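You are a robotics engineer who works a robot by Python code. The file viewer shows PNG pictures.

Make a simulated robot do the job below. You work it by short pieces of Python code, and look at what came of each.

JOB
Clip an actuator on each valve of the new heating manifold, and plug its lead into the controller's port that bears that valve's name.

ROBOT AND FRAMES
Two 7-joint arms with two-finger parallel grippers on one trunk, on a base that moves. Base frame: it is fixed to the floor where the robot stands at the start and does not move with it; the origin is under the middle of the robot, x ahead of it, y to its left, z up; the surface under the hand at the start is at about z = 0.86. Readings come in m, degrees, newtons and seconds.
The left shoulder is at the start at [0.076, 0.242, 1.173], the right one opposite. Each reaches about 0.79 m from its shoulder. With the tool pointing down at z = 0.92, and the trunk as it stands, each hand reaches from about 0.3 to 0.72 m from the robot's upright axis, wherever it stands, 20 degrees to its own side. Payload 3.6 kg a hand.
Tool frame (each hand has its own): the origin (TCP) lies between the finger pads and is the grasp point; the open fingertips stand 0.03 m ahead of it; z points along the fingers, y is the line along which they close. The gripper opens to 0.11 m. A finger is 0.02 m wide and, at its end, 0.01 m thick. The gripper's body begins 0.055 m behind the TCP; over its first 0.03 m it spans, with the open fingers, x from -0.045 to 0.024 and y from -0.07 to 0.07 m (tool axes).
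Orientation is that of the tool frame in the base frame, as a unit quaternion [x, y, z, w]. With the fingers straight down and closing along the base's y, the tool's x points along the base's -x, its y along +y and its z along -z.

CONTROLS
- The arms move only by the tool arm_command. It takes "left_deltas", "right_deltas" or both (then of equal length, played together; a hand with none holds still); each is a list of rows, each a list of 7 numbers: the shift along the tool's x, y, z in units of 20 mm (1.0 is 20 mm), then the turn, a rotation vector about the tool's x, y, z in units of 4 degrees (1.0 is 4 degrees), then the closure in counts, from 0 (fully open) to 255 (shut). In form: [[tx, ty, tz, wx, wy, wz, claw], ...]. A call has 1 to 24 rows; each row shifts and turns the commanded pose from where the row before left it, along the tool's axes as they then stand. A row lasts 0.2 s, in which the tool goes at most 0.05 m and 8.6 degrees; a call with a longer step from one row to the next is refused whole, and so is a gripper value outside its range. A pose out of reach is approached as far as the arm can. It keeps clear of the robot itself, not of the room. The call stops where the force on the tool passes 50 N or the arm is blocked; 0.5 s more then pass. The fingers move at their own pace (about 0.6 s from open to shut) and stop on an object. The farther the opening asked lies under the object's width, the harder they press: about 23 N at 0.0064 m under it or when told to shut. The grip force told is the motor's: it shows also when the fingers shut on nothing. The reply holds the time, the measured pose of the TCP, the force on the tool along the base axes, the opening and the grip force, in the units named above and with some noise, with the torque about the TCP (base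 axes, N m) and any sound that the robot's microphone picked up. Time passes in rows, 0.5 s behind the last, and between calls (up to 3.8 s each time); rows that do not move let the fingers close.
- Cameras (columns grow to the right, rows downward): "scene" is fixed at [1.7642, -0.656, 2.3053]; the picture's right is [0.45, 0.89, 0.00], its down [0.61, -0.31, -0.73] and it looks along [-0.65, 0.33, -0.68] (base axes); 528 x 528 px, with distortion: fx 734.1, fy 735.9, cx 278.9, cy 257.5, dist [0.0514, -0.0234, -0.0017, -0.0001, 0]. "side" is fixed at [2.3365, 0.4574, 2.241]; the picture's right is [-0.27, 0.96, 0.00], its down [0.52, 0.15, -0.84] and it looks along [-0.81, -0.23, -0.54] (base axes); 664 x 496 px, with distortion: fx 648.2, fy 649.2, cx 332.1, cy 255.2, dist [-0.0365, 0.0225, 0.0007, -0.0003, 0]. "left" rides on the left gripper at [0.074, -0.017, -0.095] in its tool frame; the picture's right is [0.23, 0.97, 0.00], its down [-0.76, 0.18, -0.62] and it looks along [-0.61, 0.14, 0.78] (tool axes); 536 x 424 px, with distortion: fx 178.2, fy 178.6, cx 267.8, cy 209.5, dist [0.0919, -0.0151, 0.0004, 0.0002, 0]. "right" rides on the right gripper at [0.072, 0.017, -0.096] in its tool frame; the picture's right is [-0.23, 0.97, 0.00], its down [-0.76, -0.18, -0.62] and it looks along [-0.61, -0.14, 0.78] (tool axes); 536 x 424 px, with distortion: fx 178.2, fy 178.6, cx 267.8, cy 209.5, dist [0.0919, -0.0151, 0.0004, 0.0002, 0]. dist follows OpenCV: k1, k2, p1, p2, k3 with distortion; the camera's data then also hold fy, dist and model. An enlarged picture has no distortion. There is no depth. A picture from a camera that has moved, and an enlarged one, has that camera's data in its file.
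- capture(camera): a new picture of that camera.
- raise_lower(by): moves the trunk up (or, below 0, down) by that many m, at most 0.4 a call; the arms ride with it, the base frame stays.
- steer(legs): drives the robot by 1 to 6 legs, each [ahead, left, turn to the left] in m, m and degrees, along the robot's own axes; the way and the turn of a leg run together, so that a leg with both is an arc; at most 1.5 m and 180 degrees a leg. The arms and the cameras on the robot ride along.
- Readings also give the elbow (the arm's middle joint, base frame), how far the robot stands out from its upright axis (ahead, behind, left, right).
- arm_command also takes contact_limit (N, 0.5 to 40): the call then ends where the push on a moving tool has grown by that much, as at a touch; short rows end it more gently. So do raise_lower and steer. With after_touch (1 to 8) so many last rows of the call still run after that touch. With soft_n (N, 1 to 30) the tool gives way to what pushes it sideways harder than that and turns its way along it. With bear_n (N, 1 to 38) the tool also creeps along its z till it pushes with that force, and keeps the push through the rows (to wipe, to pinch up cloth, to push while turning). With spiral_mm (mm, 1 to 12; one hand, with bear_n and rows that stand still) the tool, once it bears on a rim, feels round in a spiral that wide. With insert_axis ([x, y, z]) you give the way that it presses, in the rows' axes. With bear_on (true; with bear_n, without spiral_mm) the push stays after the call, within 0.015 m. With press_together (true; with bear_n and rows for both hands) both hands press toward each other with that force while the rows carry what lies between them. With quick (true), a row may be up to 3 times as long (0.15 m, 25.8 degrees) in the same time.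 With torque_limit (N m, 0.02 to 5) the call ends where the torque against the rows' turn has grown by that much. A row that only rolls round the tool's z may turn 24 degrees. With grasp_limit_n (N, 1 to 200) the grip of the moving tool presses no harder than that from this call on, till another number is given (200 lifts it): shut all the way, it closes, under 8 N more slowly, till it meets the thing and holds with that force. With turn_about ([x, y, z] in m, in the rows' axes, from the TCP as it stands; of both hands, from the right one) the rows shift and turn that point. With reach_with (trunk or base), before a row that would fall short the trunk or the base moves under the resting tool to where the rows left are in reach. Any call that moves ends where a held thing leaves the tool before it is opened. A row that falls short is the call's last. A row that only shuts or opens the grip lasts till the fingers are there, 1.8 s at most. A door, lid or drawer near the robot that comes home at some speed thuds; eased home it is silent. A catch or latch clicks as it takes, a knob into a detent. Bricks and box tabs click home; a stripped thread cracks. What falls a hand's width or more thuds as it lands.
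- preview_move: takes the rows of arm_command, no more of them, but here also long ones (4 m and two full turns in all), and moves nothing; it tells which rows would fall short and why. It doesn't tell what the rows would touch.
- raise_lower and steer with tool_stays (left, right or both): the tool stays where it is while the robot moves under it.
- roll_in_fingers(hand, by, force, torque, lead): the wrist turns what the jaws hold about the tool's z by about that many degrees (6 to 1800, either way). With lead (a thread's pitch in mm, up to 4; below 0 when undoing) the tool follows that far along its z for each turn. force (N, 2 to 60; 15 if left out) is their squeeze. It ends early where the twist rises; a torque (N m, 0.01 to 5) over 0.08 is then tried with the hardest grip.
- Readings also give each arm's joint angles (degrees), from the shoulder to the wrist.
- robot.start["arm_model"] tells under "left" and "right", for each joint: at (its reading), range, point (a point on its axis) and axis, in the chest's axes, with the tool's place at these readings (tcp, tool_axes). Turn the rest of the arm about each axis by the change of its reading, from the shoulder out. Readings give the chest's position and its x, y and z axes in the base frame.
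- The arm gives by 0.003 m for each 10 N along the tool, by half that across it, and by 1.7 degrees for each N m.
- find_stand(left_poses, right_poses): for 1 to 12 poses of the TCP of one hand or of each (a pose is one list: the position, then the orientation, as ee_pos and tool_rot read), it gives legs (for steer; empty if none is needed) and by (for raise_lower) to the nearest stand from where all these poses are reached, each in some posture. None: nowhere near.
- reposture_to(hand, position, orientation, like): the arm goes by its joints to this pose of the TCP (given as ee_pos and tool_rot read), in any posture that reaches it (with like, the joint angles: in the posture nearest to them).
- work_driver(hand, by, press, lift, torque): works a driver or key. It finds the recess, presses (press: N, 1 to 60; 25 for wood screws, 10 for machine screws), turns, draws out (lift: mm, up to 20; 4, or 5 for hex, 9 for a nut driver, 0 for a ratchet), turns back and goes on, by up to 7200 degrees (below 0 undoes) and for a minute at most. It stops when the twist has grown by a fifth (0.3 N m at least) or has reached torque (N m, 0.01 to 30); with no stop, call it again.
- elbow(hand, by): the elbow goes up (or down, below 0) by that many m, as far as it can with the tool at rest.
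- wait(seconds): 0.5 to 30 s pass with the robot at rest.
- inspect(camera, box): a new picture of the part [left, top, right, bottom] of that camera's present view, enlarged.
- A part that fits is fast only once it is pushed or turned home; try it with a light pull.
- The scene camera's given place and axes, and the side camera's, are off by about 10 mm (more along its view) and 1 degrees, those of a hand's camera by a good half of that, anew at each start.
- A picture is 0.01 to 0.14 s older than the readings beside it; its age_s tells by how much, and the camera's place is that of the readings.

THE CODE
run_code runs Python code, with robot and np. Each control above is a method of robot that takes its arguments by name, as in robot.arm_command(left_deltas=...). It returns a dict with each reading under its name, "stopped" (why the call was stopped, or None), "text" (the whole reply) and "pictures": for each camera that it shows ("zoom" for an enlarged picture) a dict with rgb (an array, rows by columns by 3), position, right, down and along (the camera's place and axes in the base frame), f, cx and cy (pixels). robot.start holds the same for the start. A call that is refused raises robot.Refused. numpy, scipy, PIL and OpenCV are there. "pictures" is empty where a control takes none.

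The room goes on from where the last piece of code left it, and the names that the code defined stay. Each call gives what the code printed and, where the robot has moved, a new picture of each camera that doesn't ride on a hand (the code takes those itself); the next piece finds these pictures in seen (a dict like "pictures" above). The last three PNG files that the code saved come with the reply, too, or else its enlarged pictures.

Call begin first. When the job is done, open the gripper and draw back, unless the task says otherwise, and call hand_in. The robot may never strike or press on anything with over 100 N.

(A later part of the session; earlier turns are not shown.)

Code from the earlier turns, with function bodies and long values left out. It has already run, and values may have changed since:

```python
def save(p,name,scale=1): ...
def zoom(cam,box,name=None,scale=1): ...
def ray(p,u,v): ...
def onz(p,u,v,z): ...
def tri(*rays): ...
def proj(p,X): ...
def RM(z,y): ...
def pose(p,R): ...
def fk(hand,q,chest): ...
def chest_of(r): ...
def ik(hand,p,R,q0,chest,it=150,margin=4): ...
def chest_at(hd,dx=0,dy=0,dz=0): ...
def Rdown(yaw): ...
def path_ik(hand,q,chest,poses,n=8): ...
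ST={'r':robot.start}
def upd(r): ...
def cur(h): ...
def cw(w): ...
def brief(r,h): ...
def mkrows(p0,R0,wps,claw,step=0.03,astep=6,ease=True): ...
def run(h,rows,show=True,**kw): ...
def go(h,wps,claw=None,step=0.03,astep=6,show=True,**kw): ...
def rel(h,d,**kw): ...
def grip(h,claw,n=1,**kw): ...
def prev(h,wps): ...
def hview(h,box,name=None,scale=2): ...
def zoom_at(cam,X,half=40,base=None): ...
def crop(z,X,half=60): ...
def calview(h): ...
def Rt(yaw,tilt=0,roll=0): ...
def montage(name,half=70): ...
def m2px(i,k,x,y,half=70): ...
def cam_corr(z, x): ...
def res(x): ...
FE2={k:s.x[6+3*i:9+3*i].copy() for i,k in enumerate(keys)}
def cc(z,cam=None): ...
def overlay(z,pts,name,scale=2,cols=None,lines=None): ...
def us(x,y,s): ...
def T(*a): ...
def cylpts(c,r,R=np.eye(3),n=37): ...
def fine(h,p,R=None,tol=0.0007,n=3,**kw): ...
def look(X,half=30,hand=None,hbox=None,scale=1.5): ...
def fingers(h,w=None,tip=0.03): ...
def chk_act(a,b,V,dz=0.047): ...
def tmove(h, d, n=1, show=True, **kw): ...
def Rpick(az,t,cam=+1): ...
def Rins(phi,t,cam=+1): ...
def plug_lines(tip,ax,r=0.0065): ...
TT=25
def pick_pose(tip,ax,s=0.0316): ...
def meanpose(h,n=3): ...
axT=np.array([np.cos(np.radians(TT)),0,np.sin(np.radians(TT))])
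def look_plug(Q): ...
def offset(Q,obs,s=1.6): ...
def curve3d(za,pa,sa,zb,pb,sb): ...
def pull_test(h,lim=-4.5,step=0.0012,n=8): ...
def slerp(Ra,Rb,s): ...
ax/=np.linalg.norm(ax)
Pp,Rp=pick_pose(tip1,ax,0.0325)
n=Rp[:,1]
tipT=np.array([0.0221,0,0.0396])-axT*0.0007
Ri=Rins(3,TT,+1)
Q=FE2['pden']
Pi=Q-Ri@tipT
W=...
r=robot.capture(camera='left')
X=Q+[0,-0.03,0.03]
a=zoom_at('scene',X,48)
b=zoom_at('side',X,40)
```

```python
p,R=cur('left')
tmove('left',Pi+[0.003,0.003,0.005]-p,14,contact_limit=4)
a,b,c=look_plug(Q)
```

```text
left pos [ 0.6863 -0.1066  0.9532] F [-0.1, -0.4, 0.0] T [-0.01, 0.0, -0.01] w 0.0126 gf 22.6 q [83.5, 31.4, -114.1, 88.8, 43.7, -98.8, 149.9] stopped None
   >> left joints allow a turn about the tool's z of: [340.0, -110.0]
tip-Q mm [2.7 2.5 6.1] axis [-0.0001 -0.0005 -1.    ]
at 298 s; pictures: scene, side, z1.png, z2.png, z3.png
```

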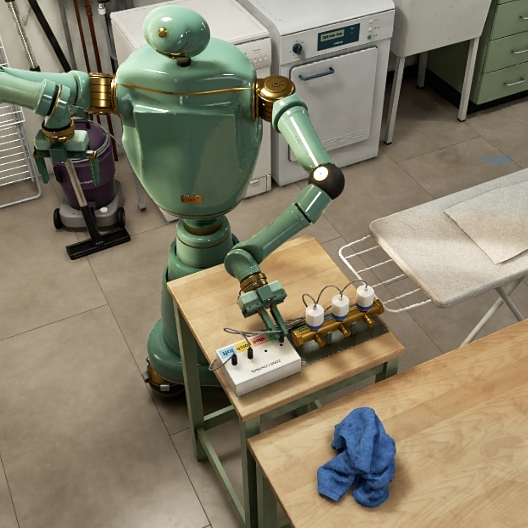

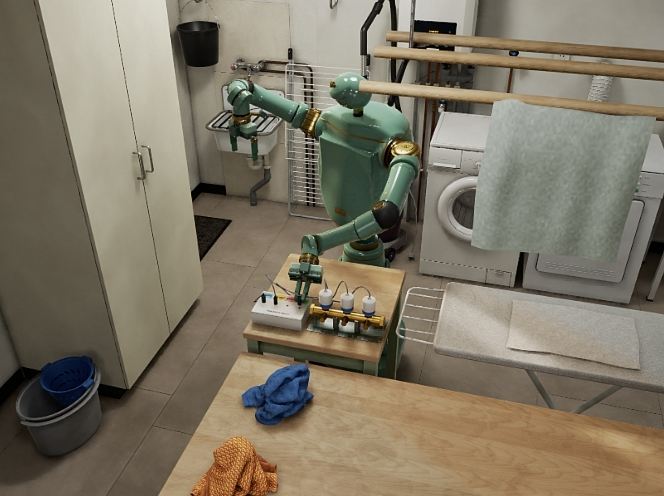

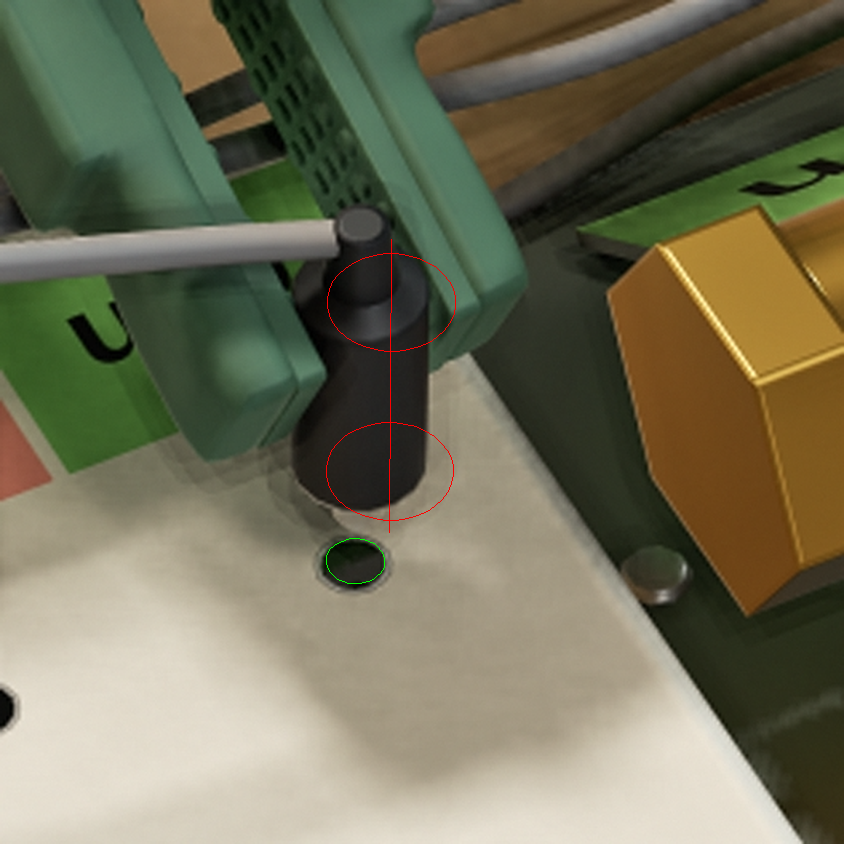

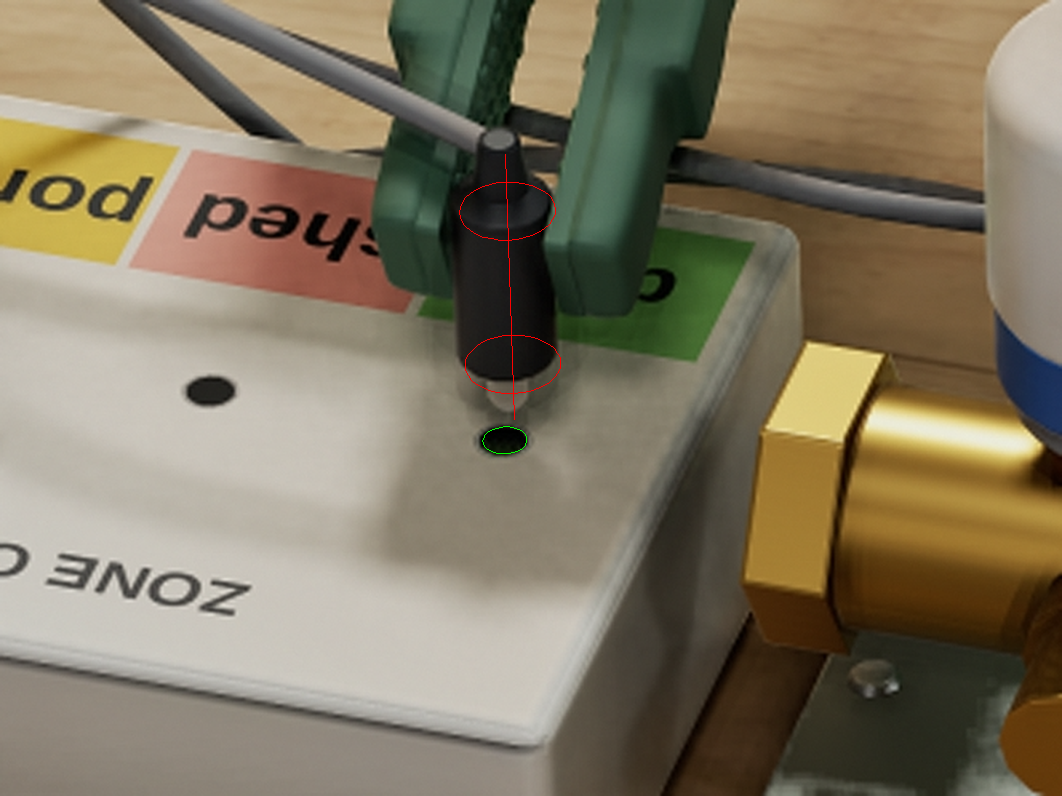

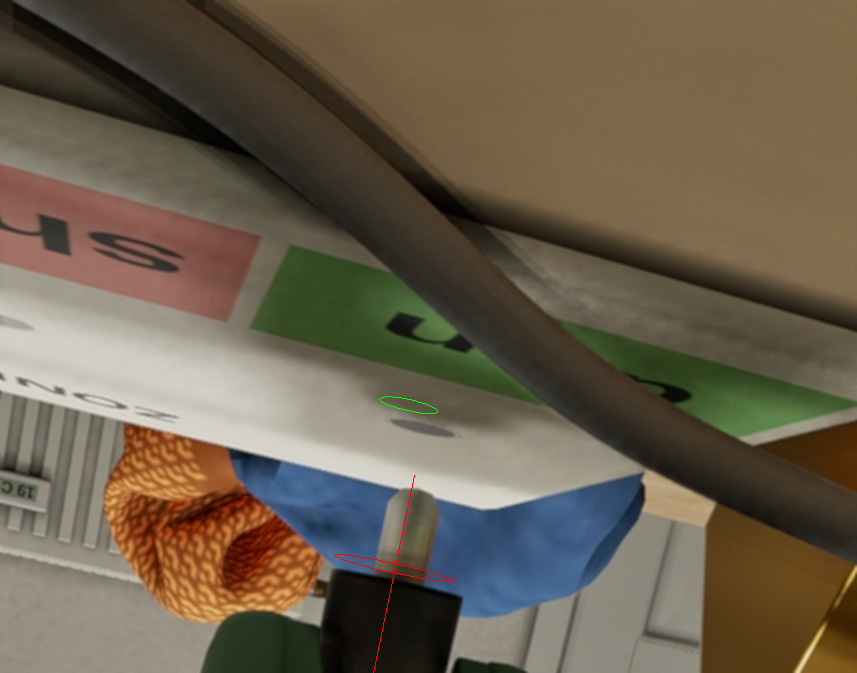

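```python
d=offset(Q,[(a,(359,523),(354,564)),(b,(508,408),(503,441)),(c,(414,488),(424,428))])
r=tmove('left',(-d[0],-d[1],-0.003),3)
r=tmove('left',(0,0,-0.009),10,contact_limit=7)
a,b,c=look_plug(Q)
```

```text
offset mm [-0.16  0.57  5.8 ] res [-0.06  0.1  -0.26 -0.1   0.35  0.05]
left pos [ 0.6863 -0.1063  0.9494] F [0.0, -0.3, -0.9] T [0.03, 0.01, 0.0] w 0.0126 gf 22.9 q [83.7, 30.7, -115.4, 88.0, 43.8, -98.0, 150.6] stopped None
   >> left joints allow a turn about the tool's z of: [340.0, -110.0]
left pos [ 0.6867 -0.1079  0.9464] F [-1.1, 1.9, 0.1] T [0.05, 0.05, 0.07] w 0.0126 gf 22.4 q [83.4, 30.4, -115.4, 87.3, 43.6, -97.6, 150.4] stopped stopped in row 6 (left hand): the force on the tool changed by as much as was asked; the commanded pose now lies on the row's line, as far along as the tool got
   >> left joints allow a turn about the tool's z of: [340.0, -110.0] | stopped in row 6 (left hand): the force on the tool changed by as much as was asked; the commanded pose now lies on the row's line, as far along as the tool got
tip-Q mm [ 3.   1.3 -0.8] axis [-0.0029  0.0011 -1.    ]
at 301 s; pictures: scene, side, z1.png, z2.png, z3.png
```

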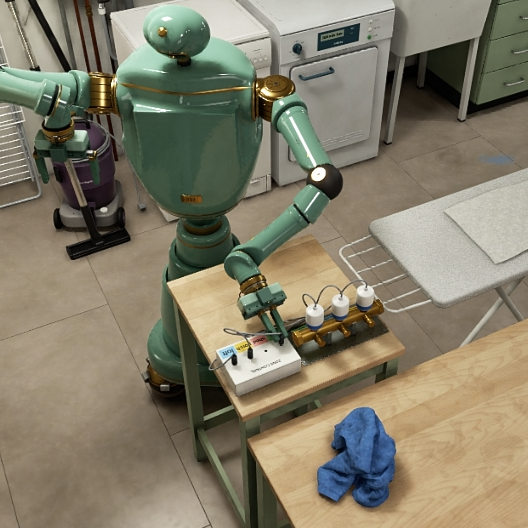

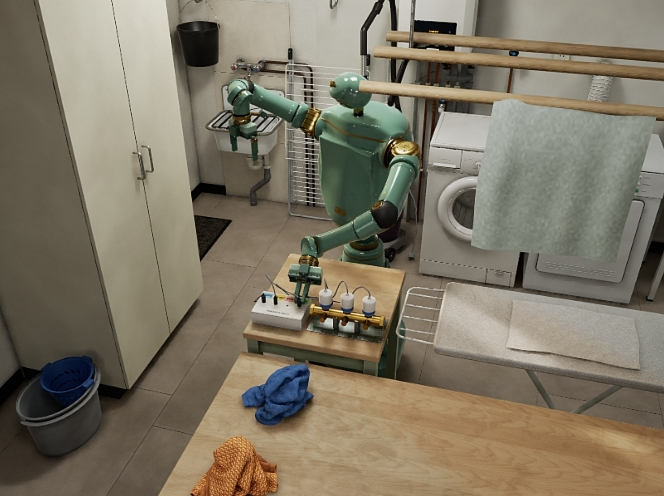

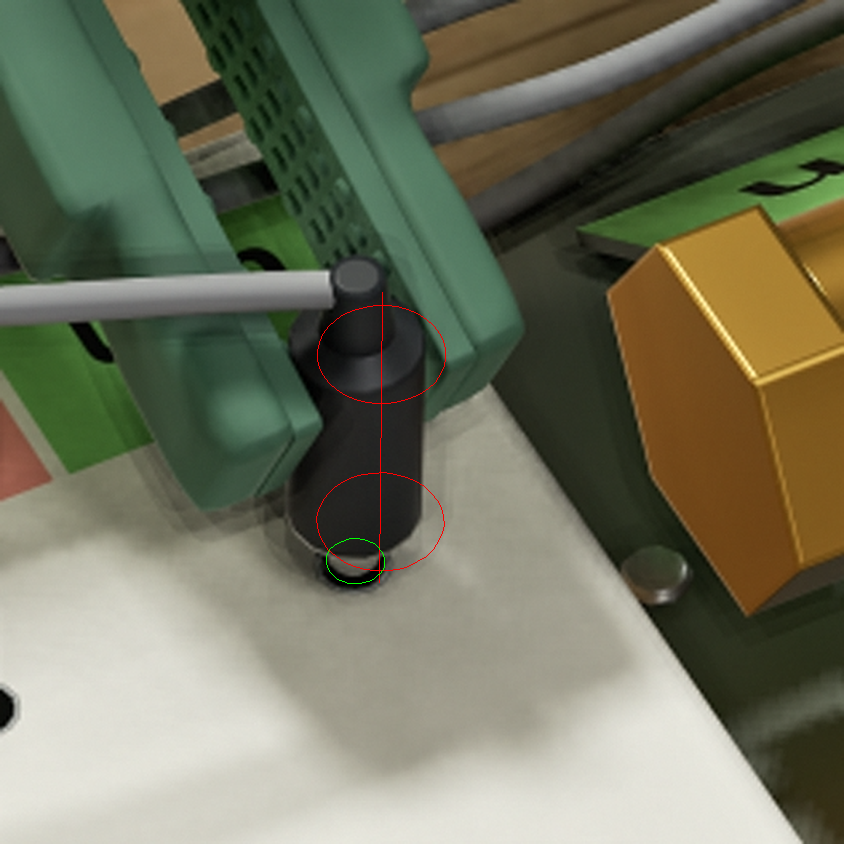

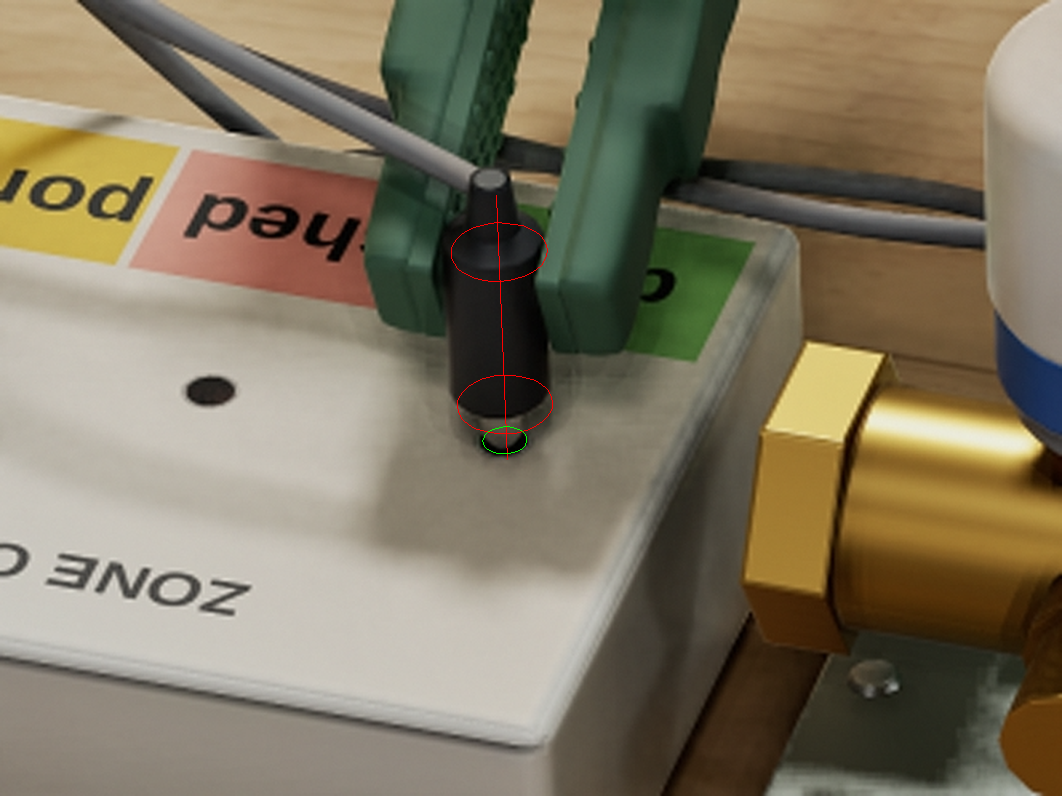

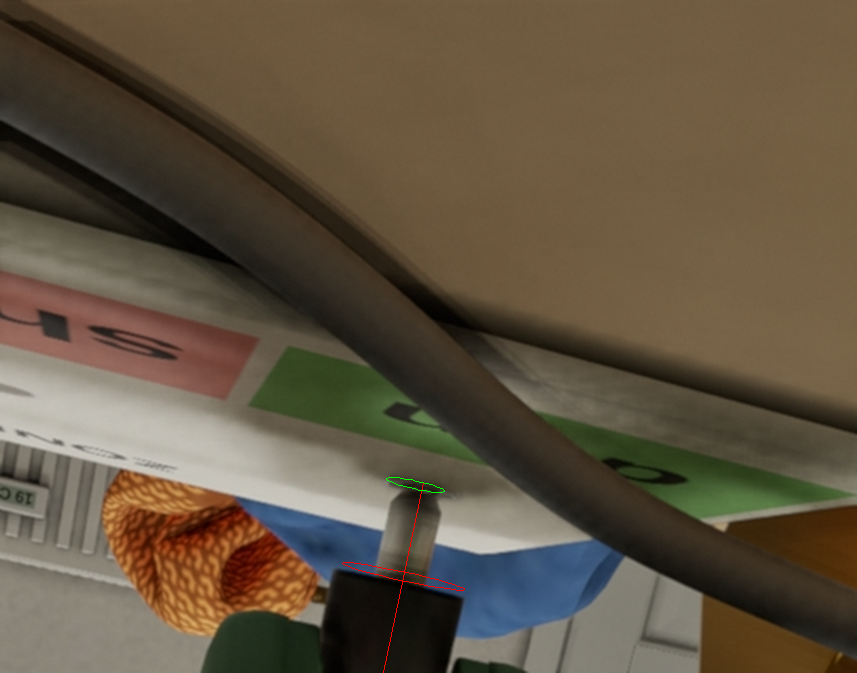

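```python
r=tmove('left',(0.0002,0.0006,0),1)
r=tmove('left',(0,0,-0.007),12,contact_limit=9)
a,b,c=look_plug(Q)
```

```text
left pos [ 0.6868 -0.1078  0.9464] F [-2.1, -0.7, 0.9] T [0.02, 0.02, 0.01] w 0.0126 gf 23.1 q [83.4, 30.5, -115.4, 87.4, 43.5, -97.6, 150.4] stopped None
   >> left joints allow a turn about the tool's z of: [340.0, -110.0]
left pos [ 0.6861 -0.108   0.9433] F [0.3, -1.6, 5.3] T [-0.08, -0.16, -0.06] w 0.0126 gf 22.6 q [82.7, 30.2, -115.4, 86.8, 42.7, -97.6, 150.9] stopped None
   >> left joints allow a turn about the tool's z of: [340.0, -110.0]
tip-Q mm [ 2.7  1.2 -3.7] axis [ 0.0044  0.0003 -1.    ]
at 304 s; pictures: scene, side, z1.png, z2.png, z3.png
```

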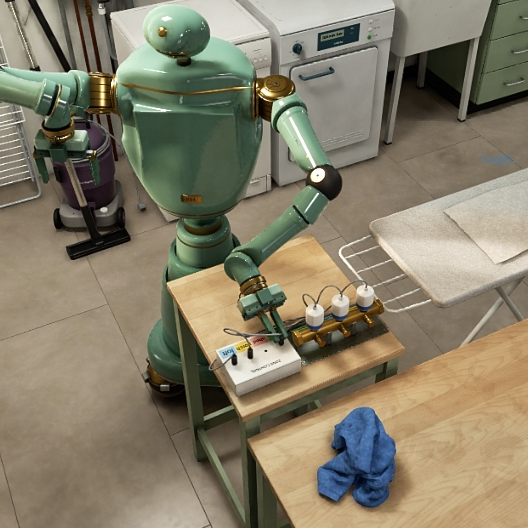

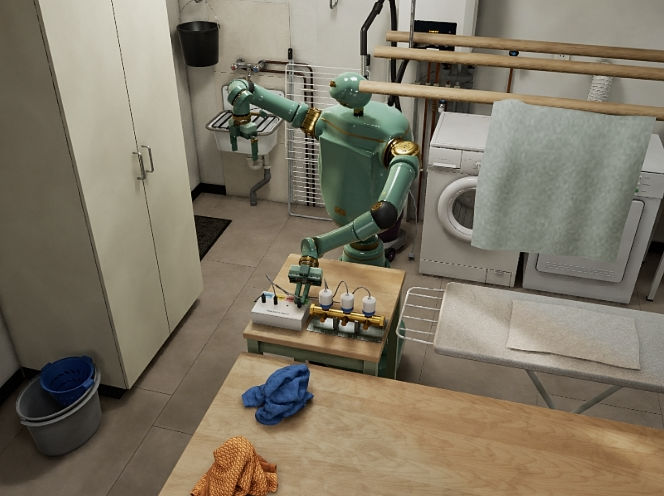

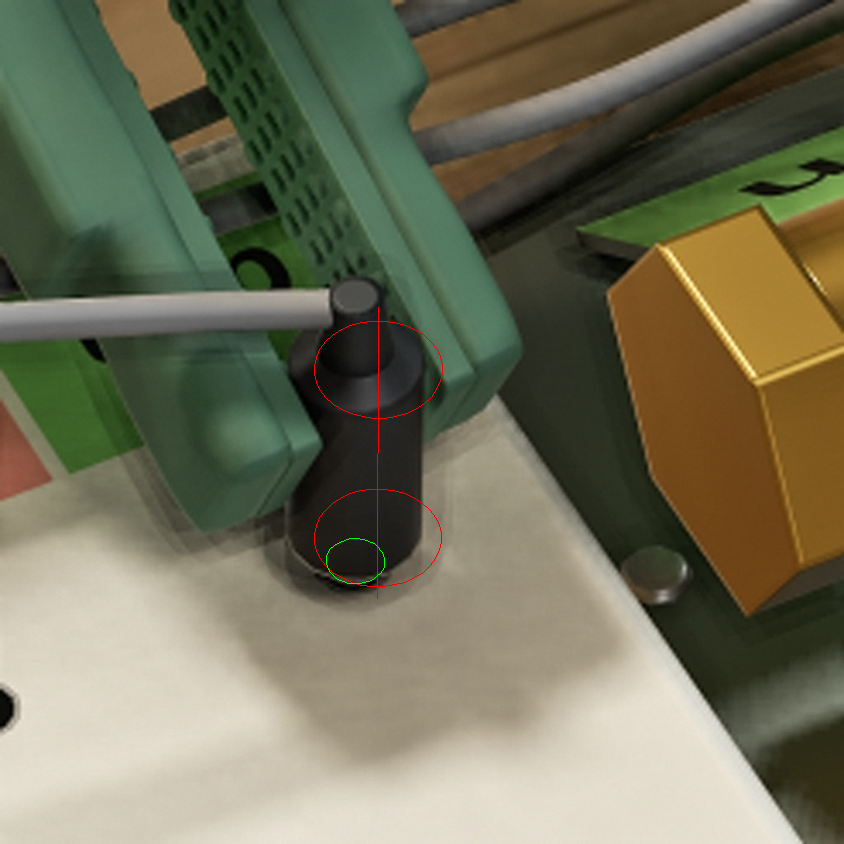

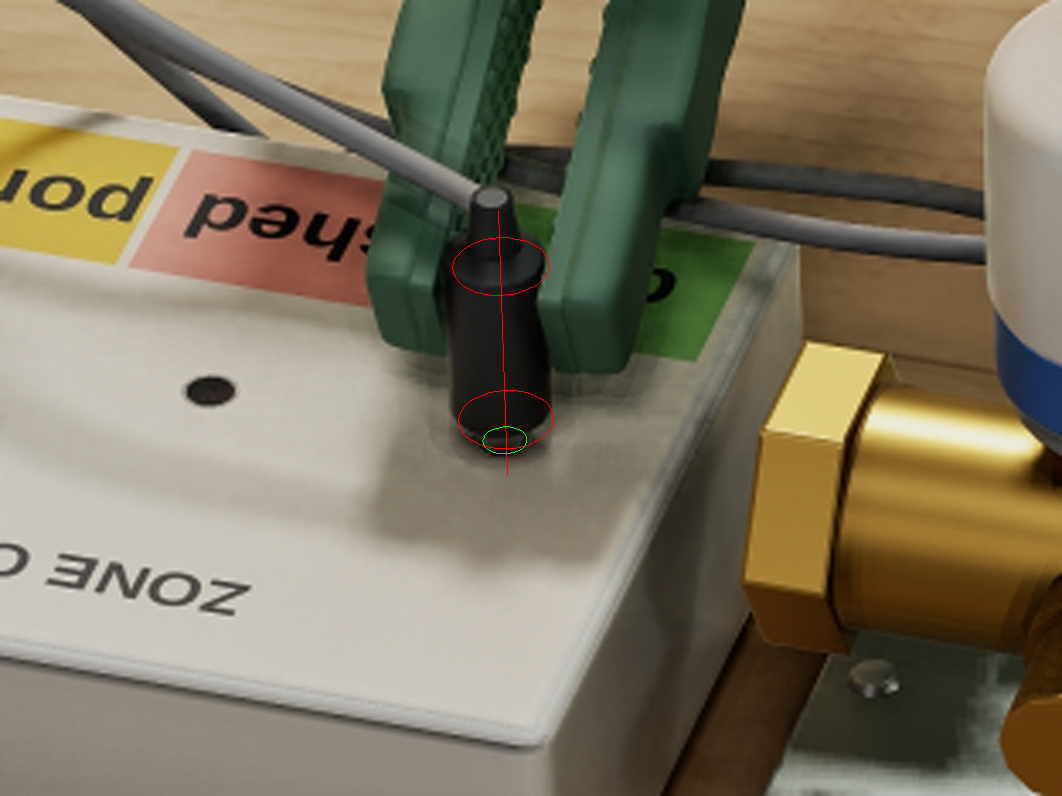

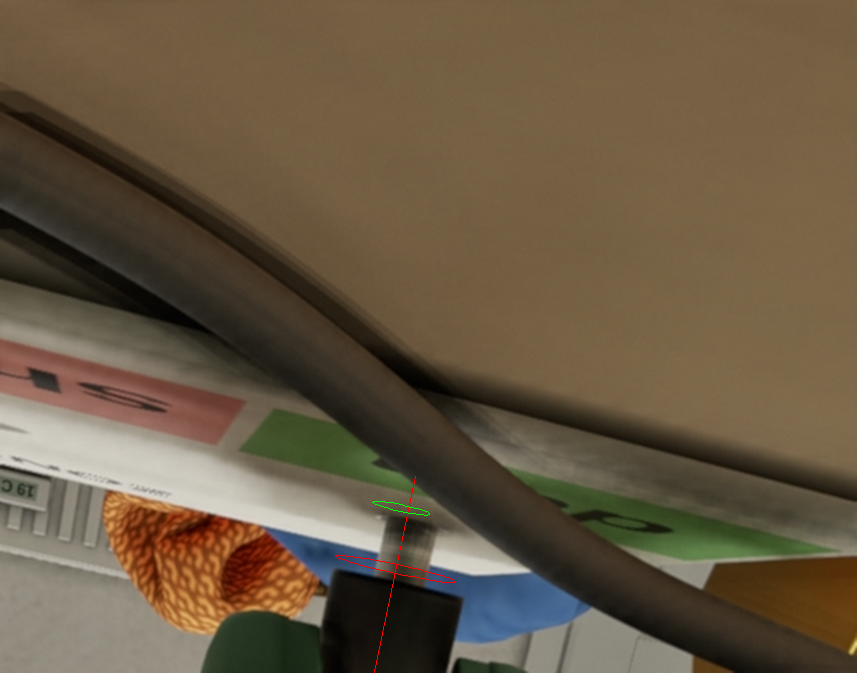

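```python
r=tmove('left',(0,0,-0.009),12,contact_limit=16)
a,b,c=look_plug(Q)
```

```text
left pos [ 0.6874 -0.1073  0.9387] F [0.5, -0.2, 10.4] T [0.06, -0.33, 0.04] w 0.0126 gf 23.4 q [81.7, 29.8, -115.4, 85.7, 41.5, -97.2, 151.3] stopped None
   >> left joints allow a turn about the tool's z of: [340.0, -110.0] | heard: snap
tip-Q mm [ 4.2  1.8 -8.1] axis [ 0.0116 -0.0012 -0.9999]
at 306 s; pictures: scene, side, z1.png, z2.png, z3.png
```

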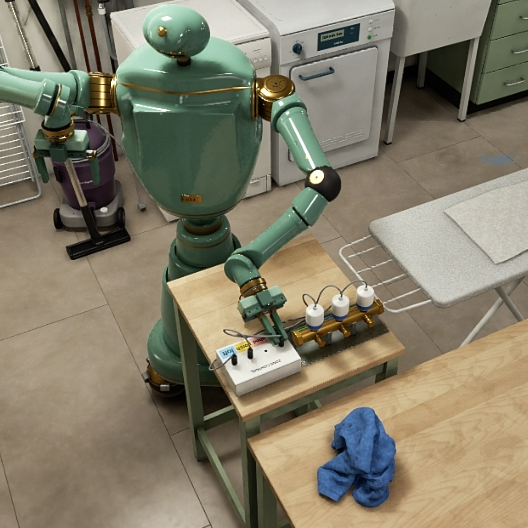

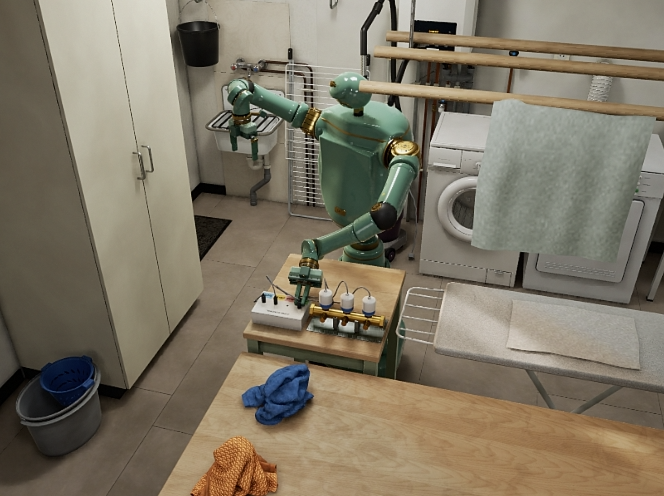

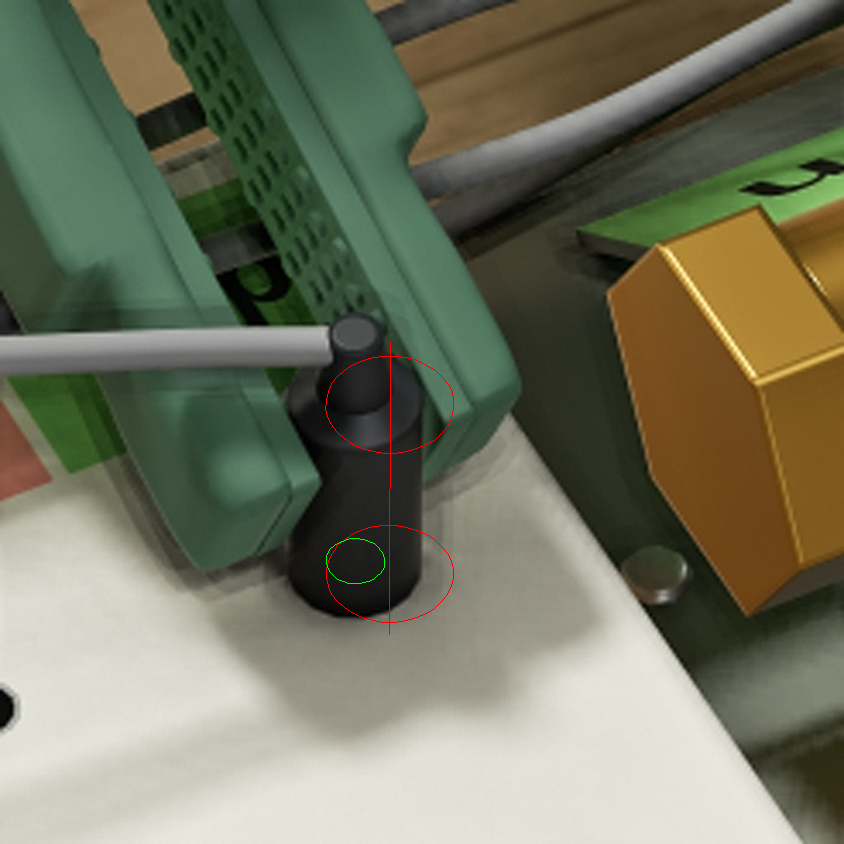

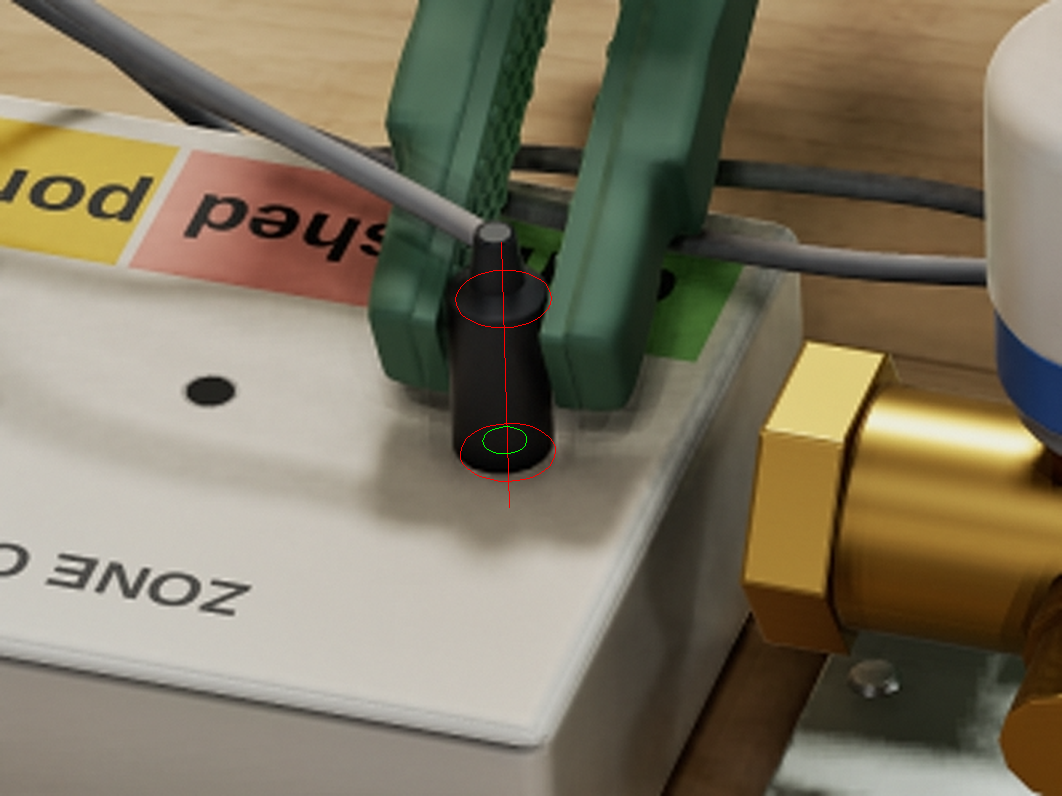

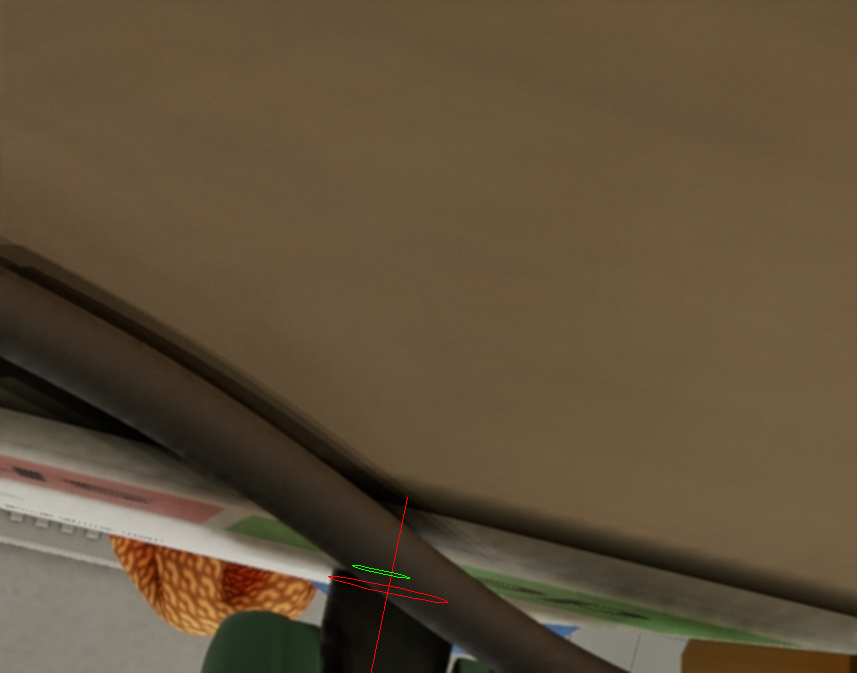

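```python
tmove('left',(0,0,0.004),4,show=False)
pull_test('left',-2.0,step=0.0007,n=8)
tmove('left',(0,0,-0.0015),2,show=False)
grip('left',cw(0.021),3)
R=cur('left')[1]
r=tmove('left',-R[:,2]*0.11,14,contact_limit=4)
a=zoom('scene',[180,250,400,400],'z1.png',1.8); b=zoom('side',[230,240,400,345],'z2.png',1.5)
r=robot.capture(camera='left'); save(r['pictures']['left'],'l.png',1.8)
```

```text
[-0.1, 1.1, 3.4] [0.6878, -0.1074, 0.939] []
[2.4, -1.2, 1.6] [0.6878, -0.1073, 0.939] []
[-0.9, 0.7, -1.0] [0.6864, -0.1085, 0.9382] []
[0.4, -0.7, -2.6] [0.6864, -0.1085, 0.9382] []
left pos [ 0.6862 -0.1087  0.9382] F [0.8, 0.6, -0.5] T [-0.01, 0.01, 0.0] w 0.0209 gf 0.0 q [81.8, 30.1, -114.9, 86.1, 41.8, -97.0, 150.6] stopped None
   >> left joints allow a turn about the tool's z of: [340.0, -110.0]
left pos [ 0.585  -0.1133  0.984 ] F [-0.6, 0.4, -0.3] T [-0.01, 0.0, -0.03] w 0.0209 gf 0.0 q [69.2, 33.9, -94.3, 109.2, 50.8, -131.9, 156.9] stopped None
   >> left joints allow a turn about the tool's z of: [350.0, -100.0]
at 319 s; pictures: scene, side, z1.png, z2.png, l.png
```

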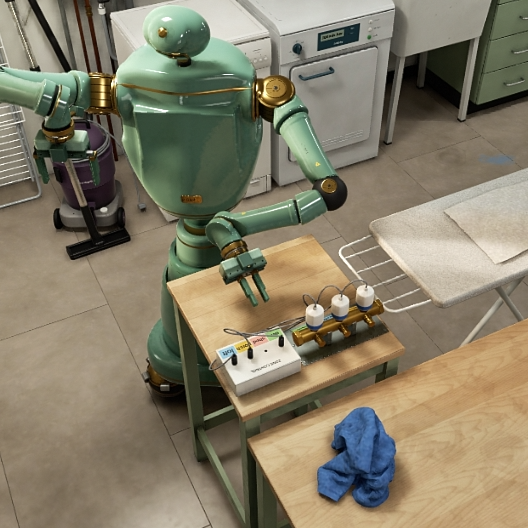

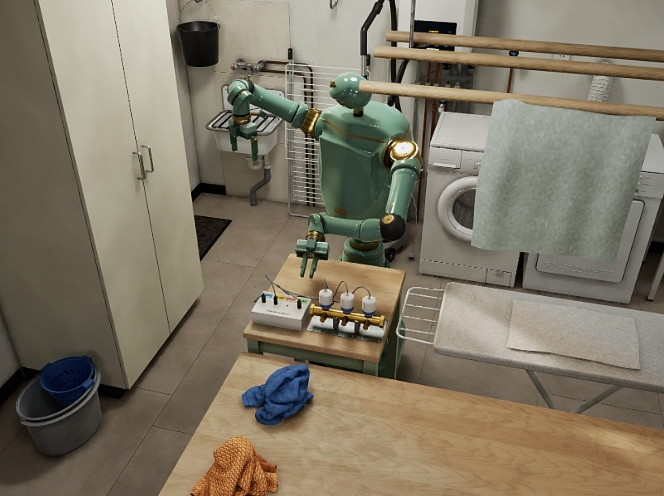

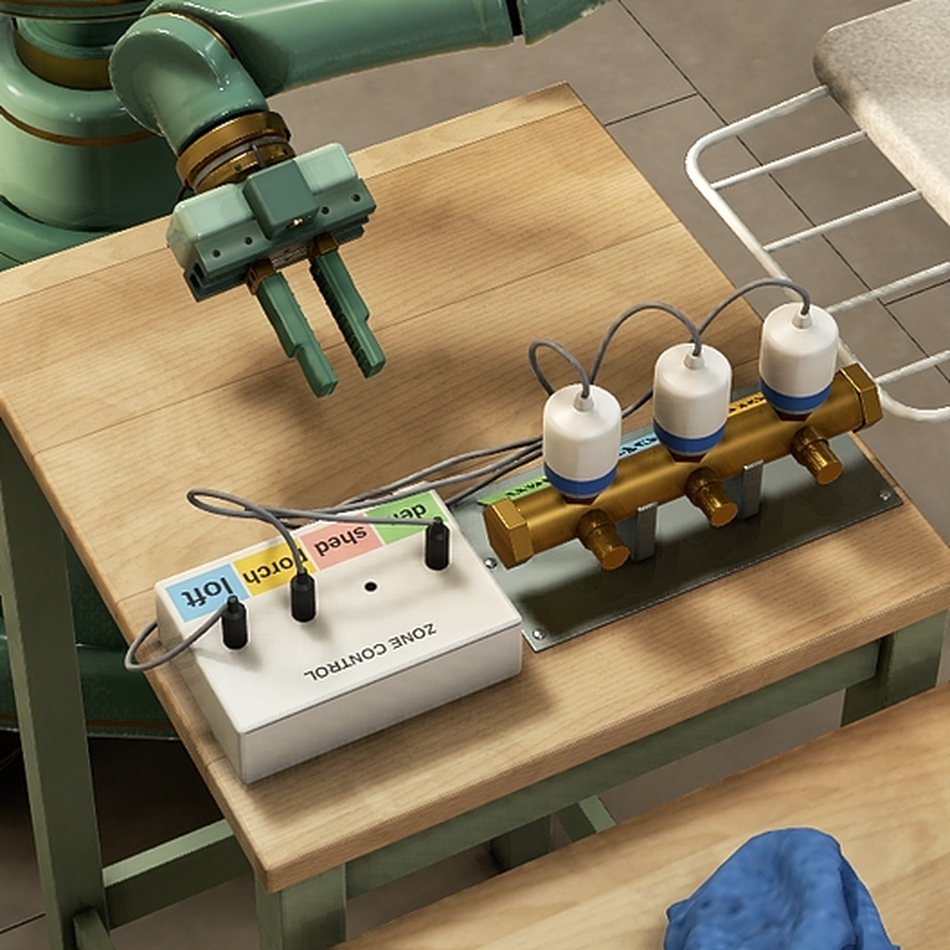

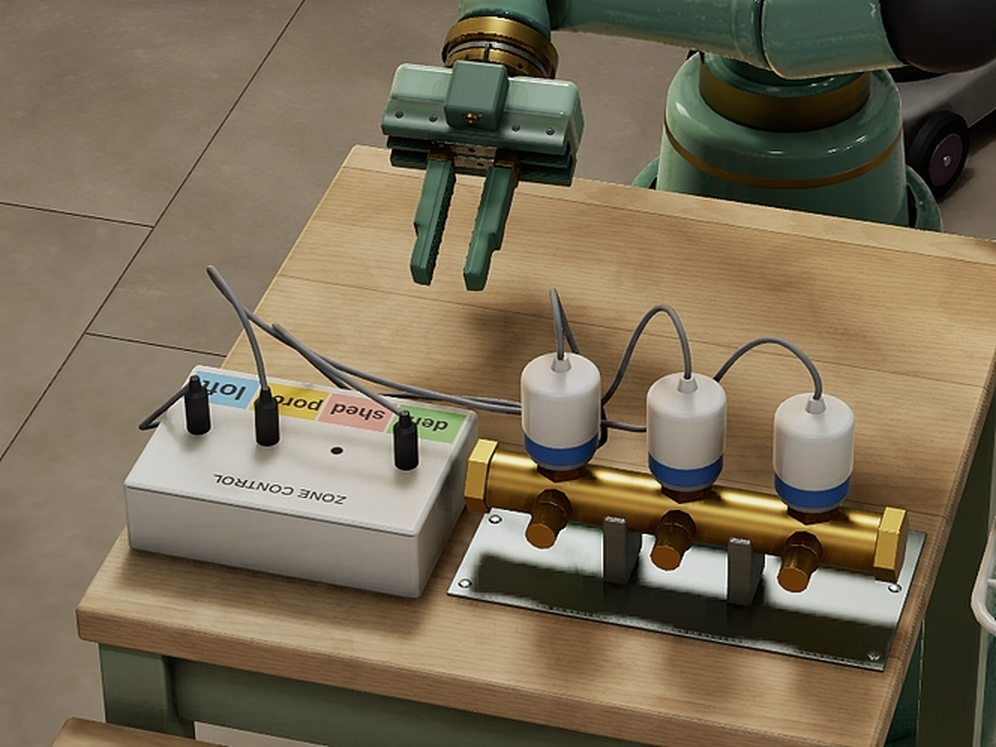

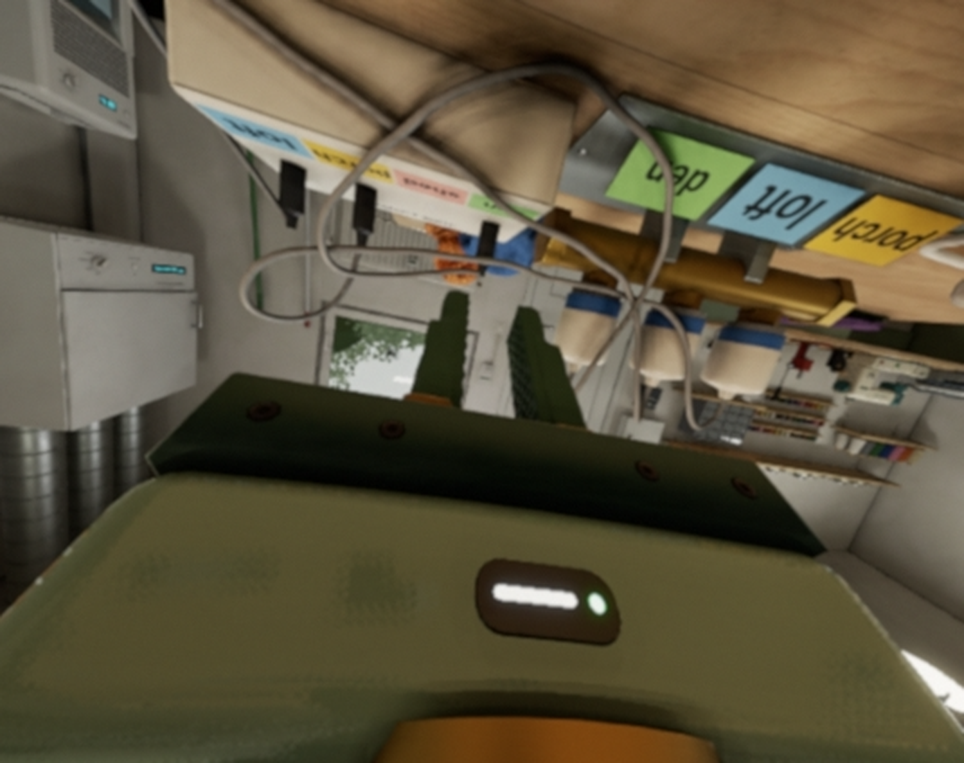

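```python
c=hview('left',[150,80,440,230],'z3.png',2)
tmove('left',(0,0,0.10),8,contact_limit=4)
W=[((0.56,-0.06,1.14),Rdown(-60)),((0.50,-0.03,1.20),Rdown(-45))]
prev('left',W)
go('left',W,claw=0,astep=6)
r=upd(robot.wait(seconds=5)); brief(r,'left'); brief(r,'right')
a=zoom_at('scene',(0.70,-0.17,0.93),36); b=zoom_at('side',(0.71,0.055,0.96),30); save(a,'z1.png',1.9); save(b,'z2.png',1.6)
```

```text
left pos [ 0.5867 -0.113   1.0851] F [0.1, -0.7, -0.2] T [-0.02, -0.01, 0.02] w 0.0209 gf 0.1 q [68.9, 35.0, -76.8, 117.9, 65.0, -148.8, 153.1] stopped None
   >> left joints allow a turn about the tool's z of: [350.0, -110.0]
every row is in reach
left pos [ 0.498  -0.0283  1.199 ] F [1.0, 0.3, -0.3] T [-0.02, -0.02, 0.0] w 0.11 gf 0.1 q [108.8, 53.6, -79.0, 113.6, 156.2, -134.7, 97.9] stopped None
   >> left joints allow a turn about the tool's z of: [280.0, -120.0]
   err mm [-2.   1.7 -1. ] deg [-0.28 -0.38  0.08]
left pos [ 0.498  -0.0285  1.1988] F [0.7, -0.2, -0.7] T [-0.01, 0.02, -0.02] w 0.11 gf 0.0 q [108.8, 53.6, -79.0, 113.5, 156.2, -134.7, 97.8] stopped None
right pos [ 0.2823 -0.4457  1.2643] F [-0.8, 0.8, -0.9] T [0.01, 0.02, -0.01] w 0.11 gf 0.2 q [133.2, 45.3, -101.2, 100.9, -105.4, 125.7, -168.6] stopped None
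at 333 s; pictures: scene, side, z3.png, z1.png, z2.png
```

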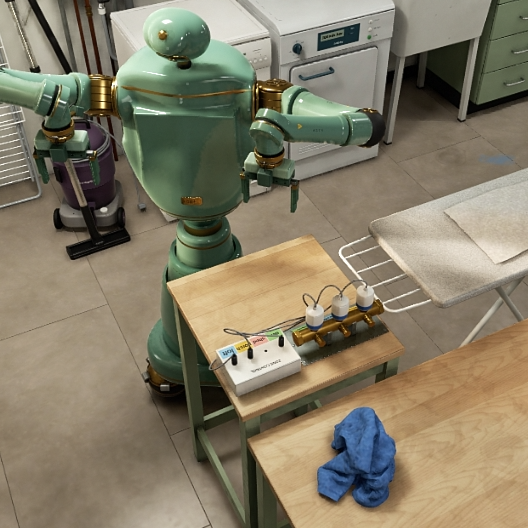

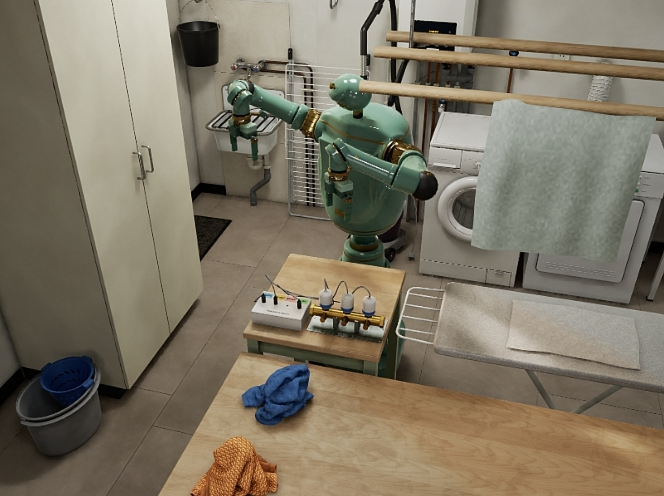

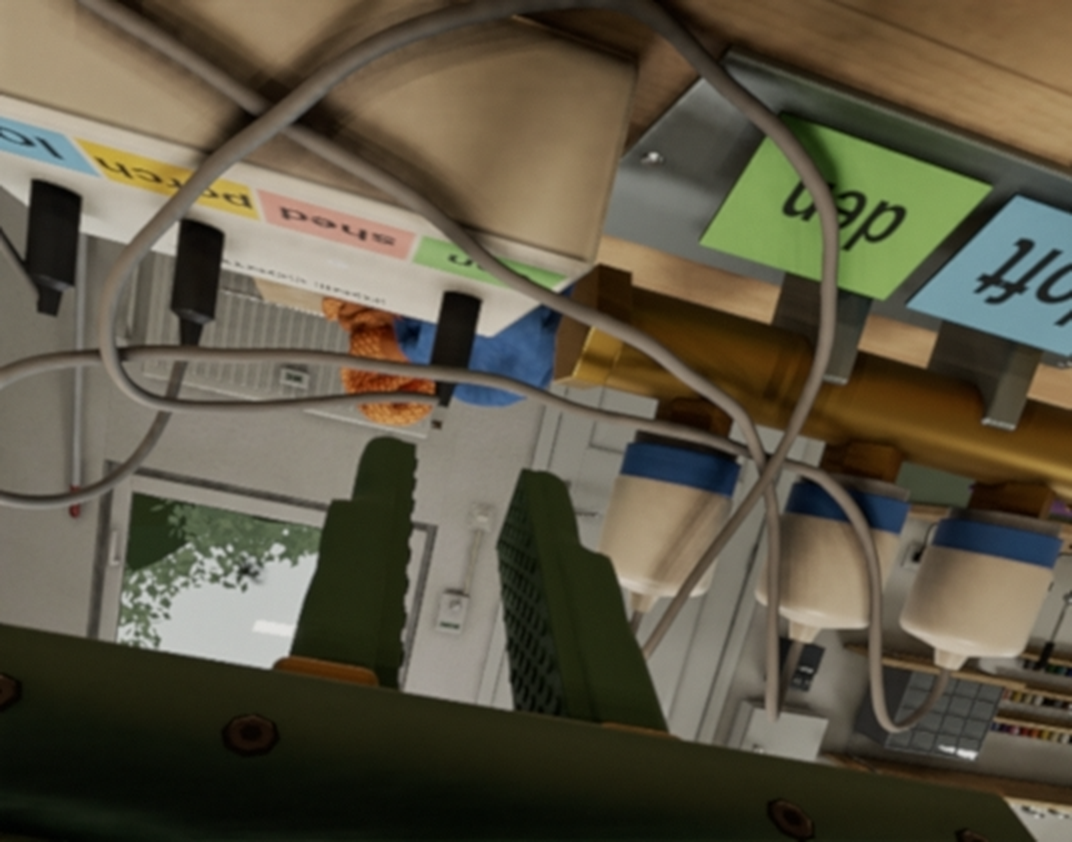

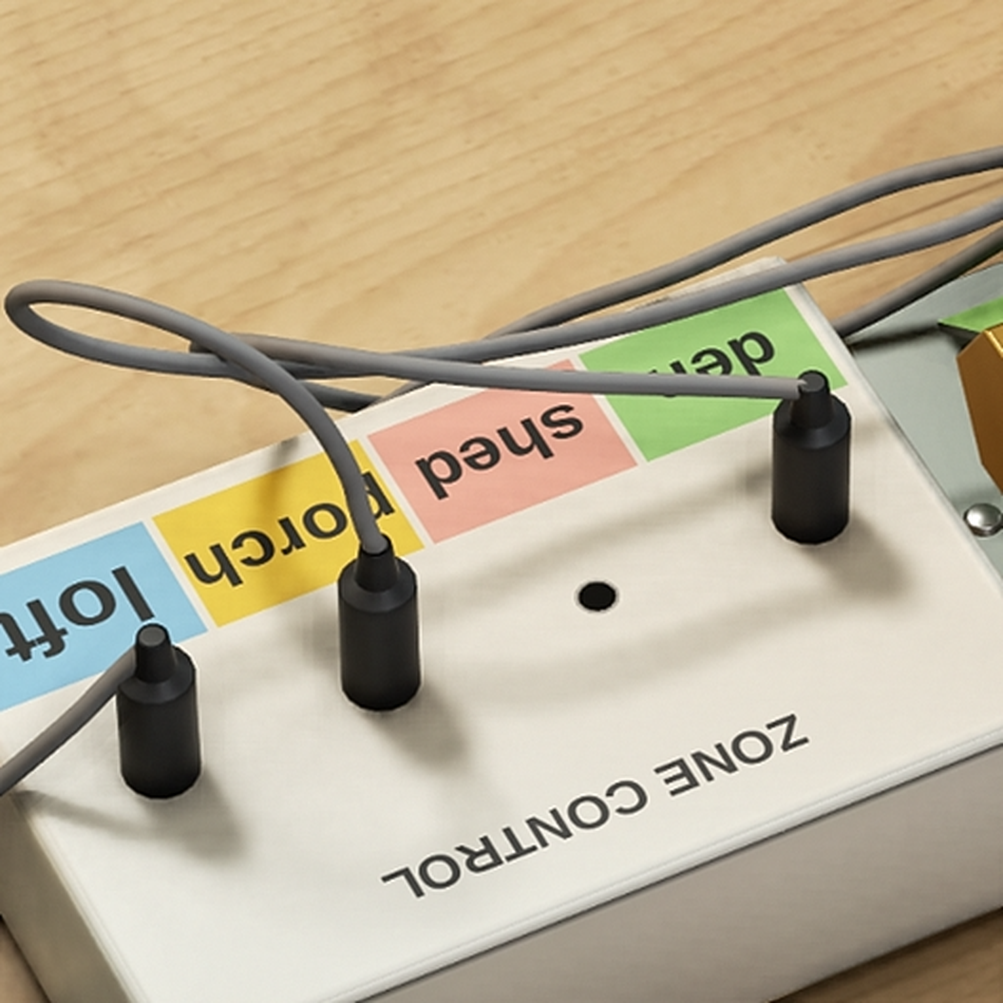

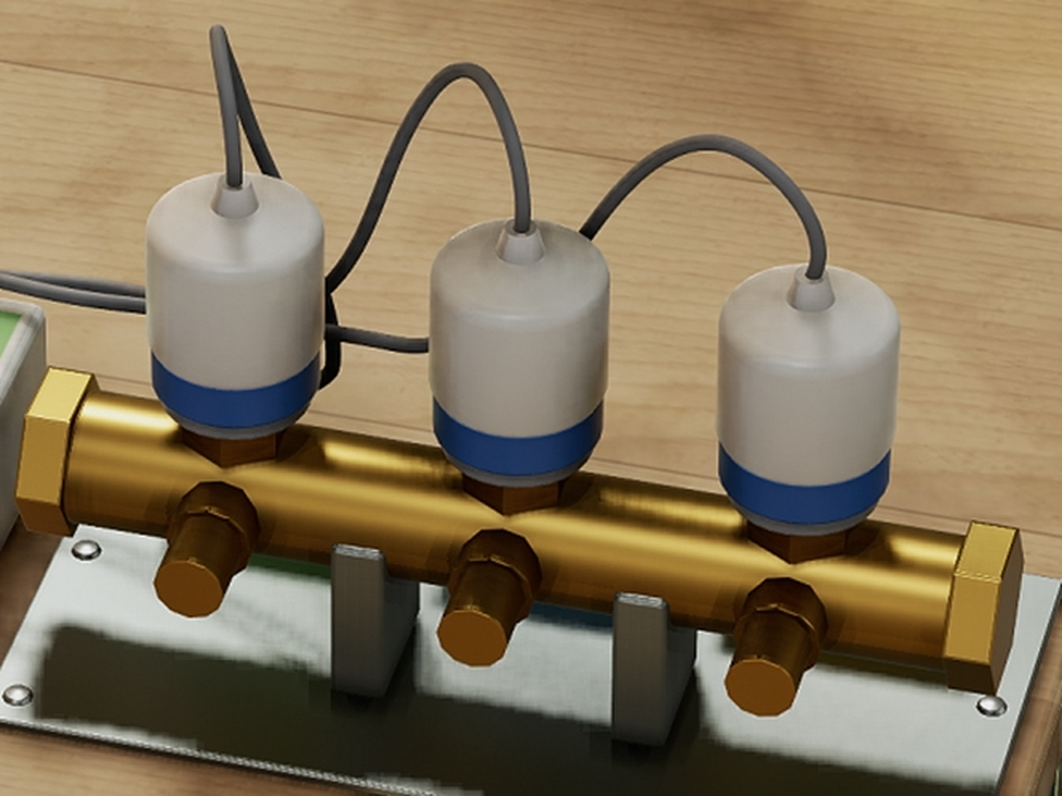

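Request:
hand_in()

```text
Handed in.
```

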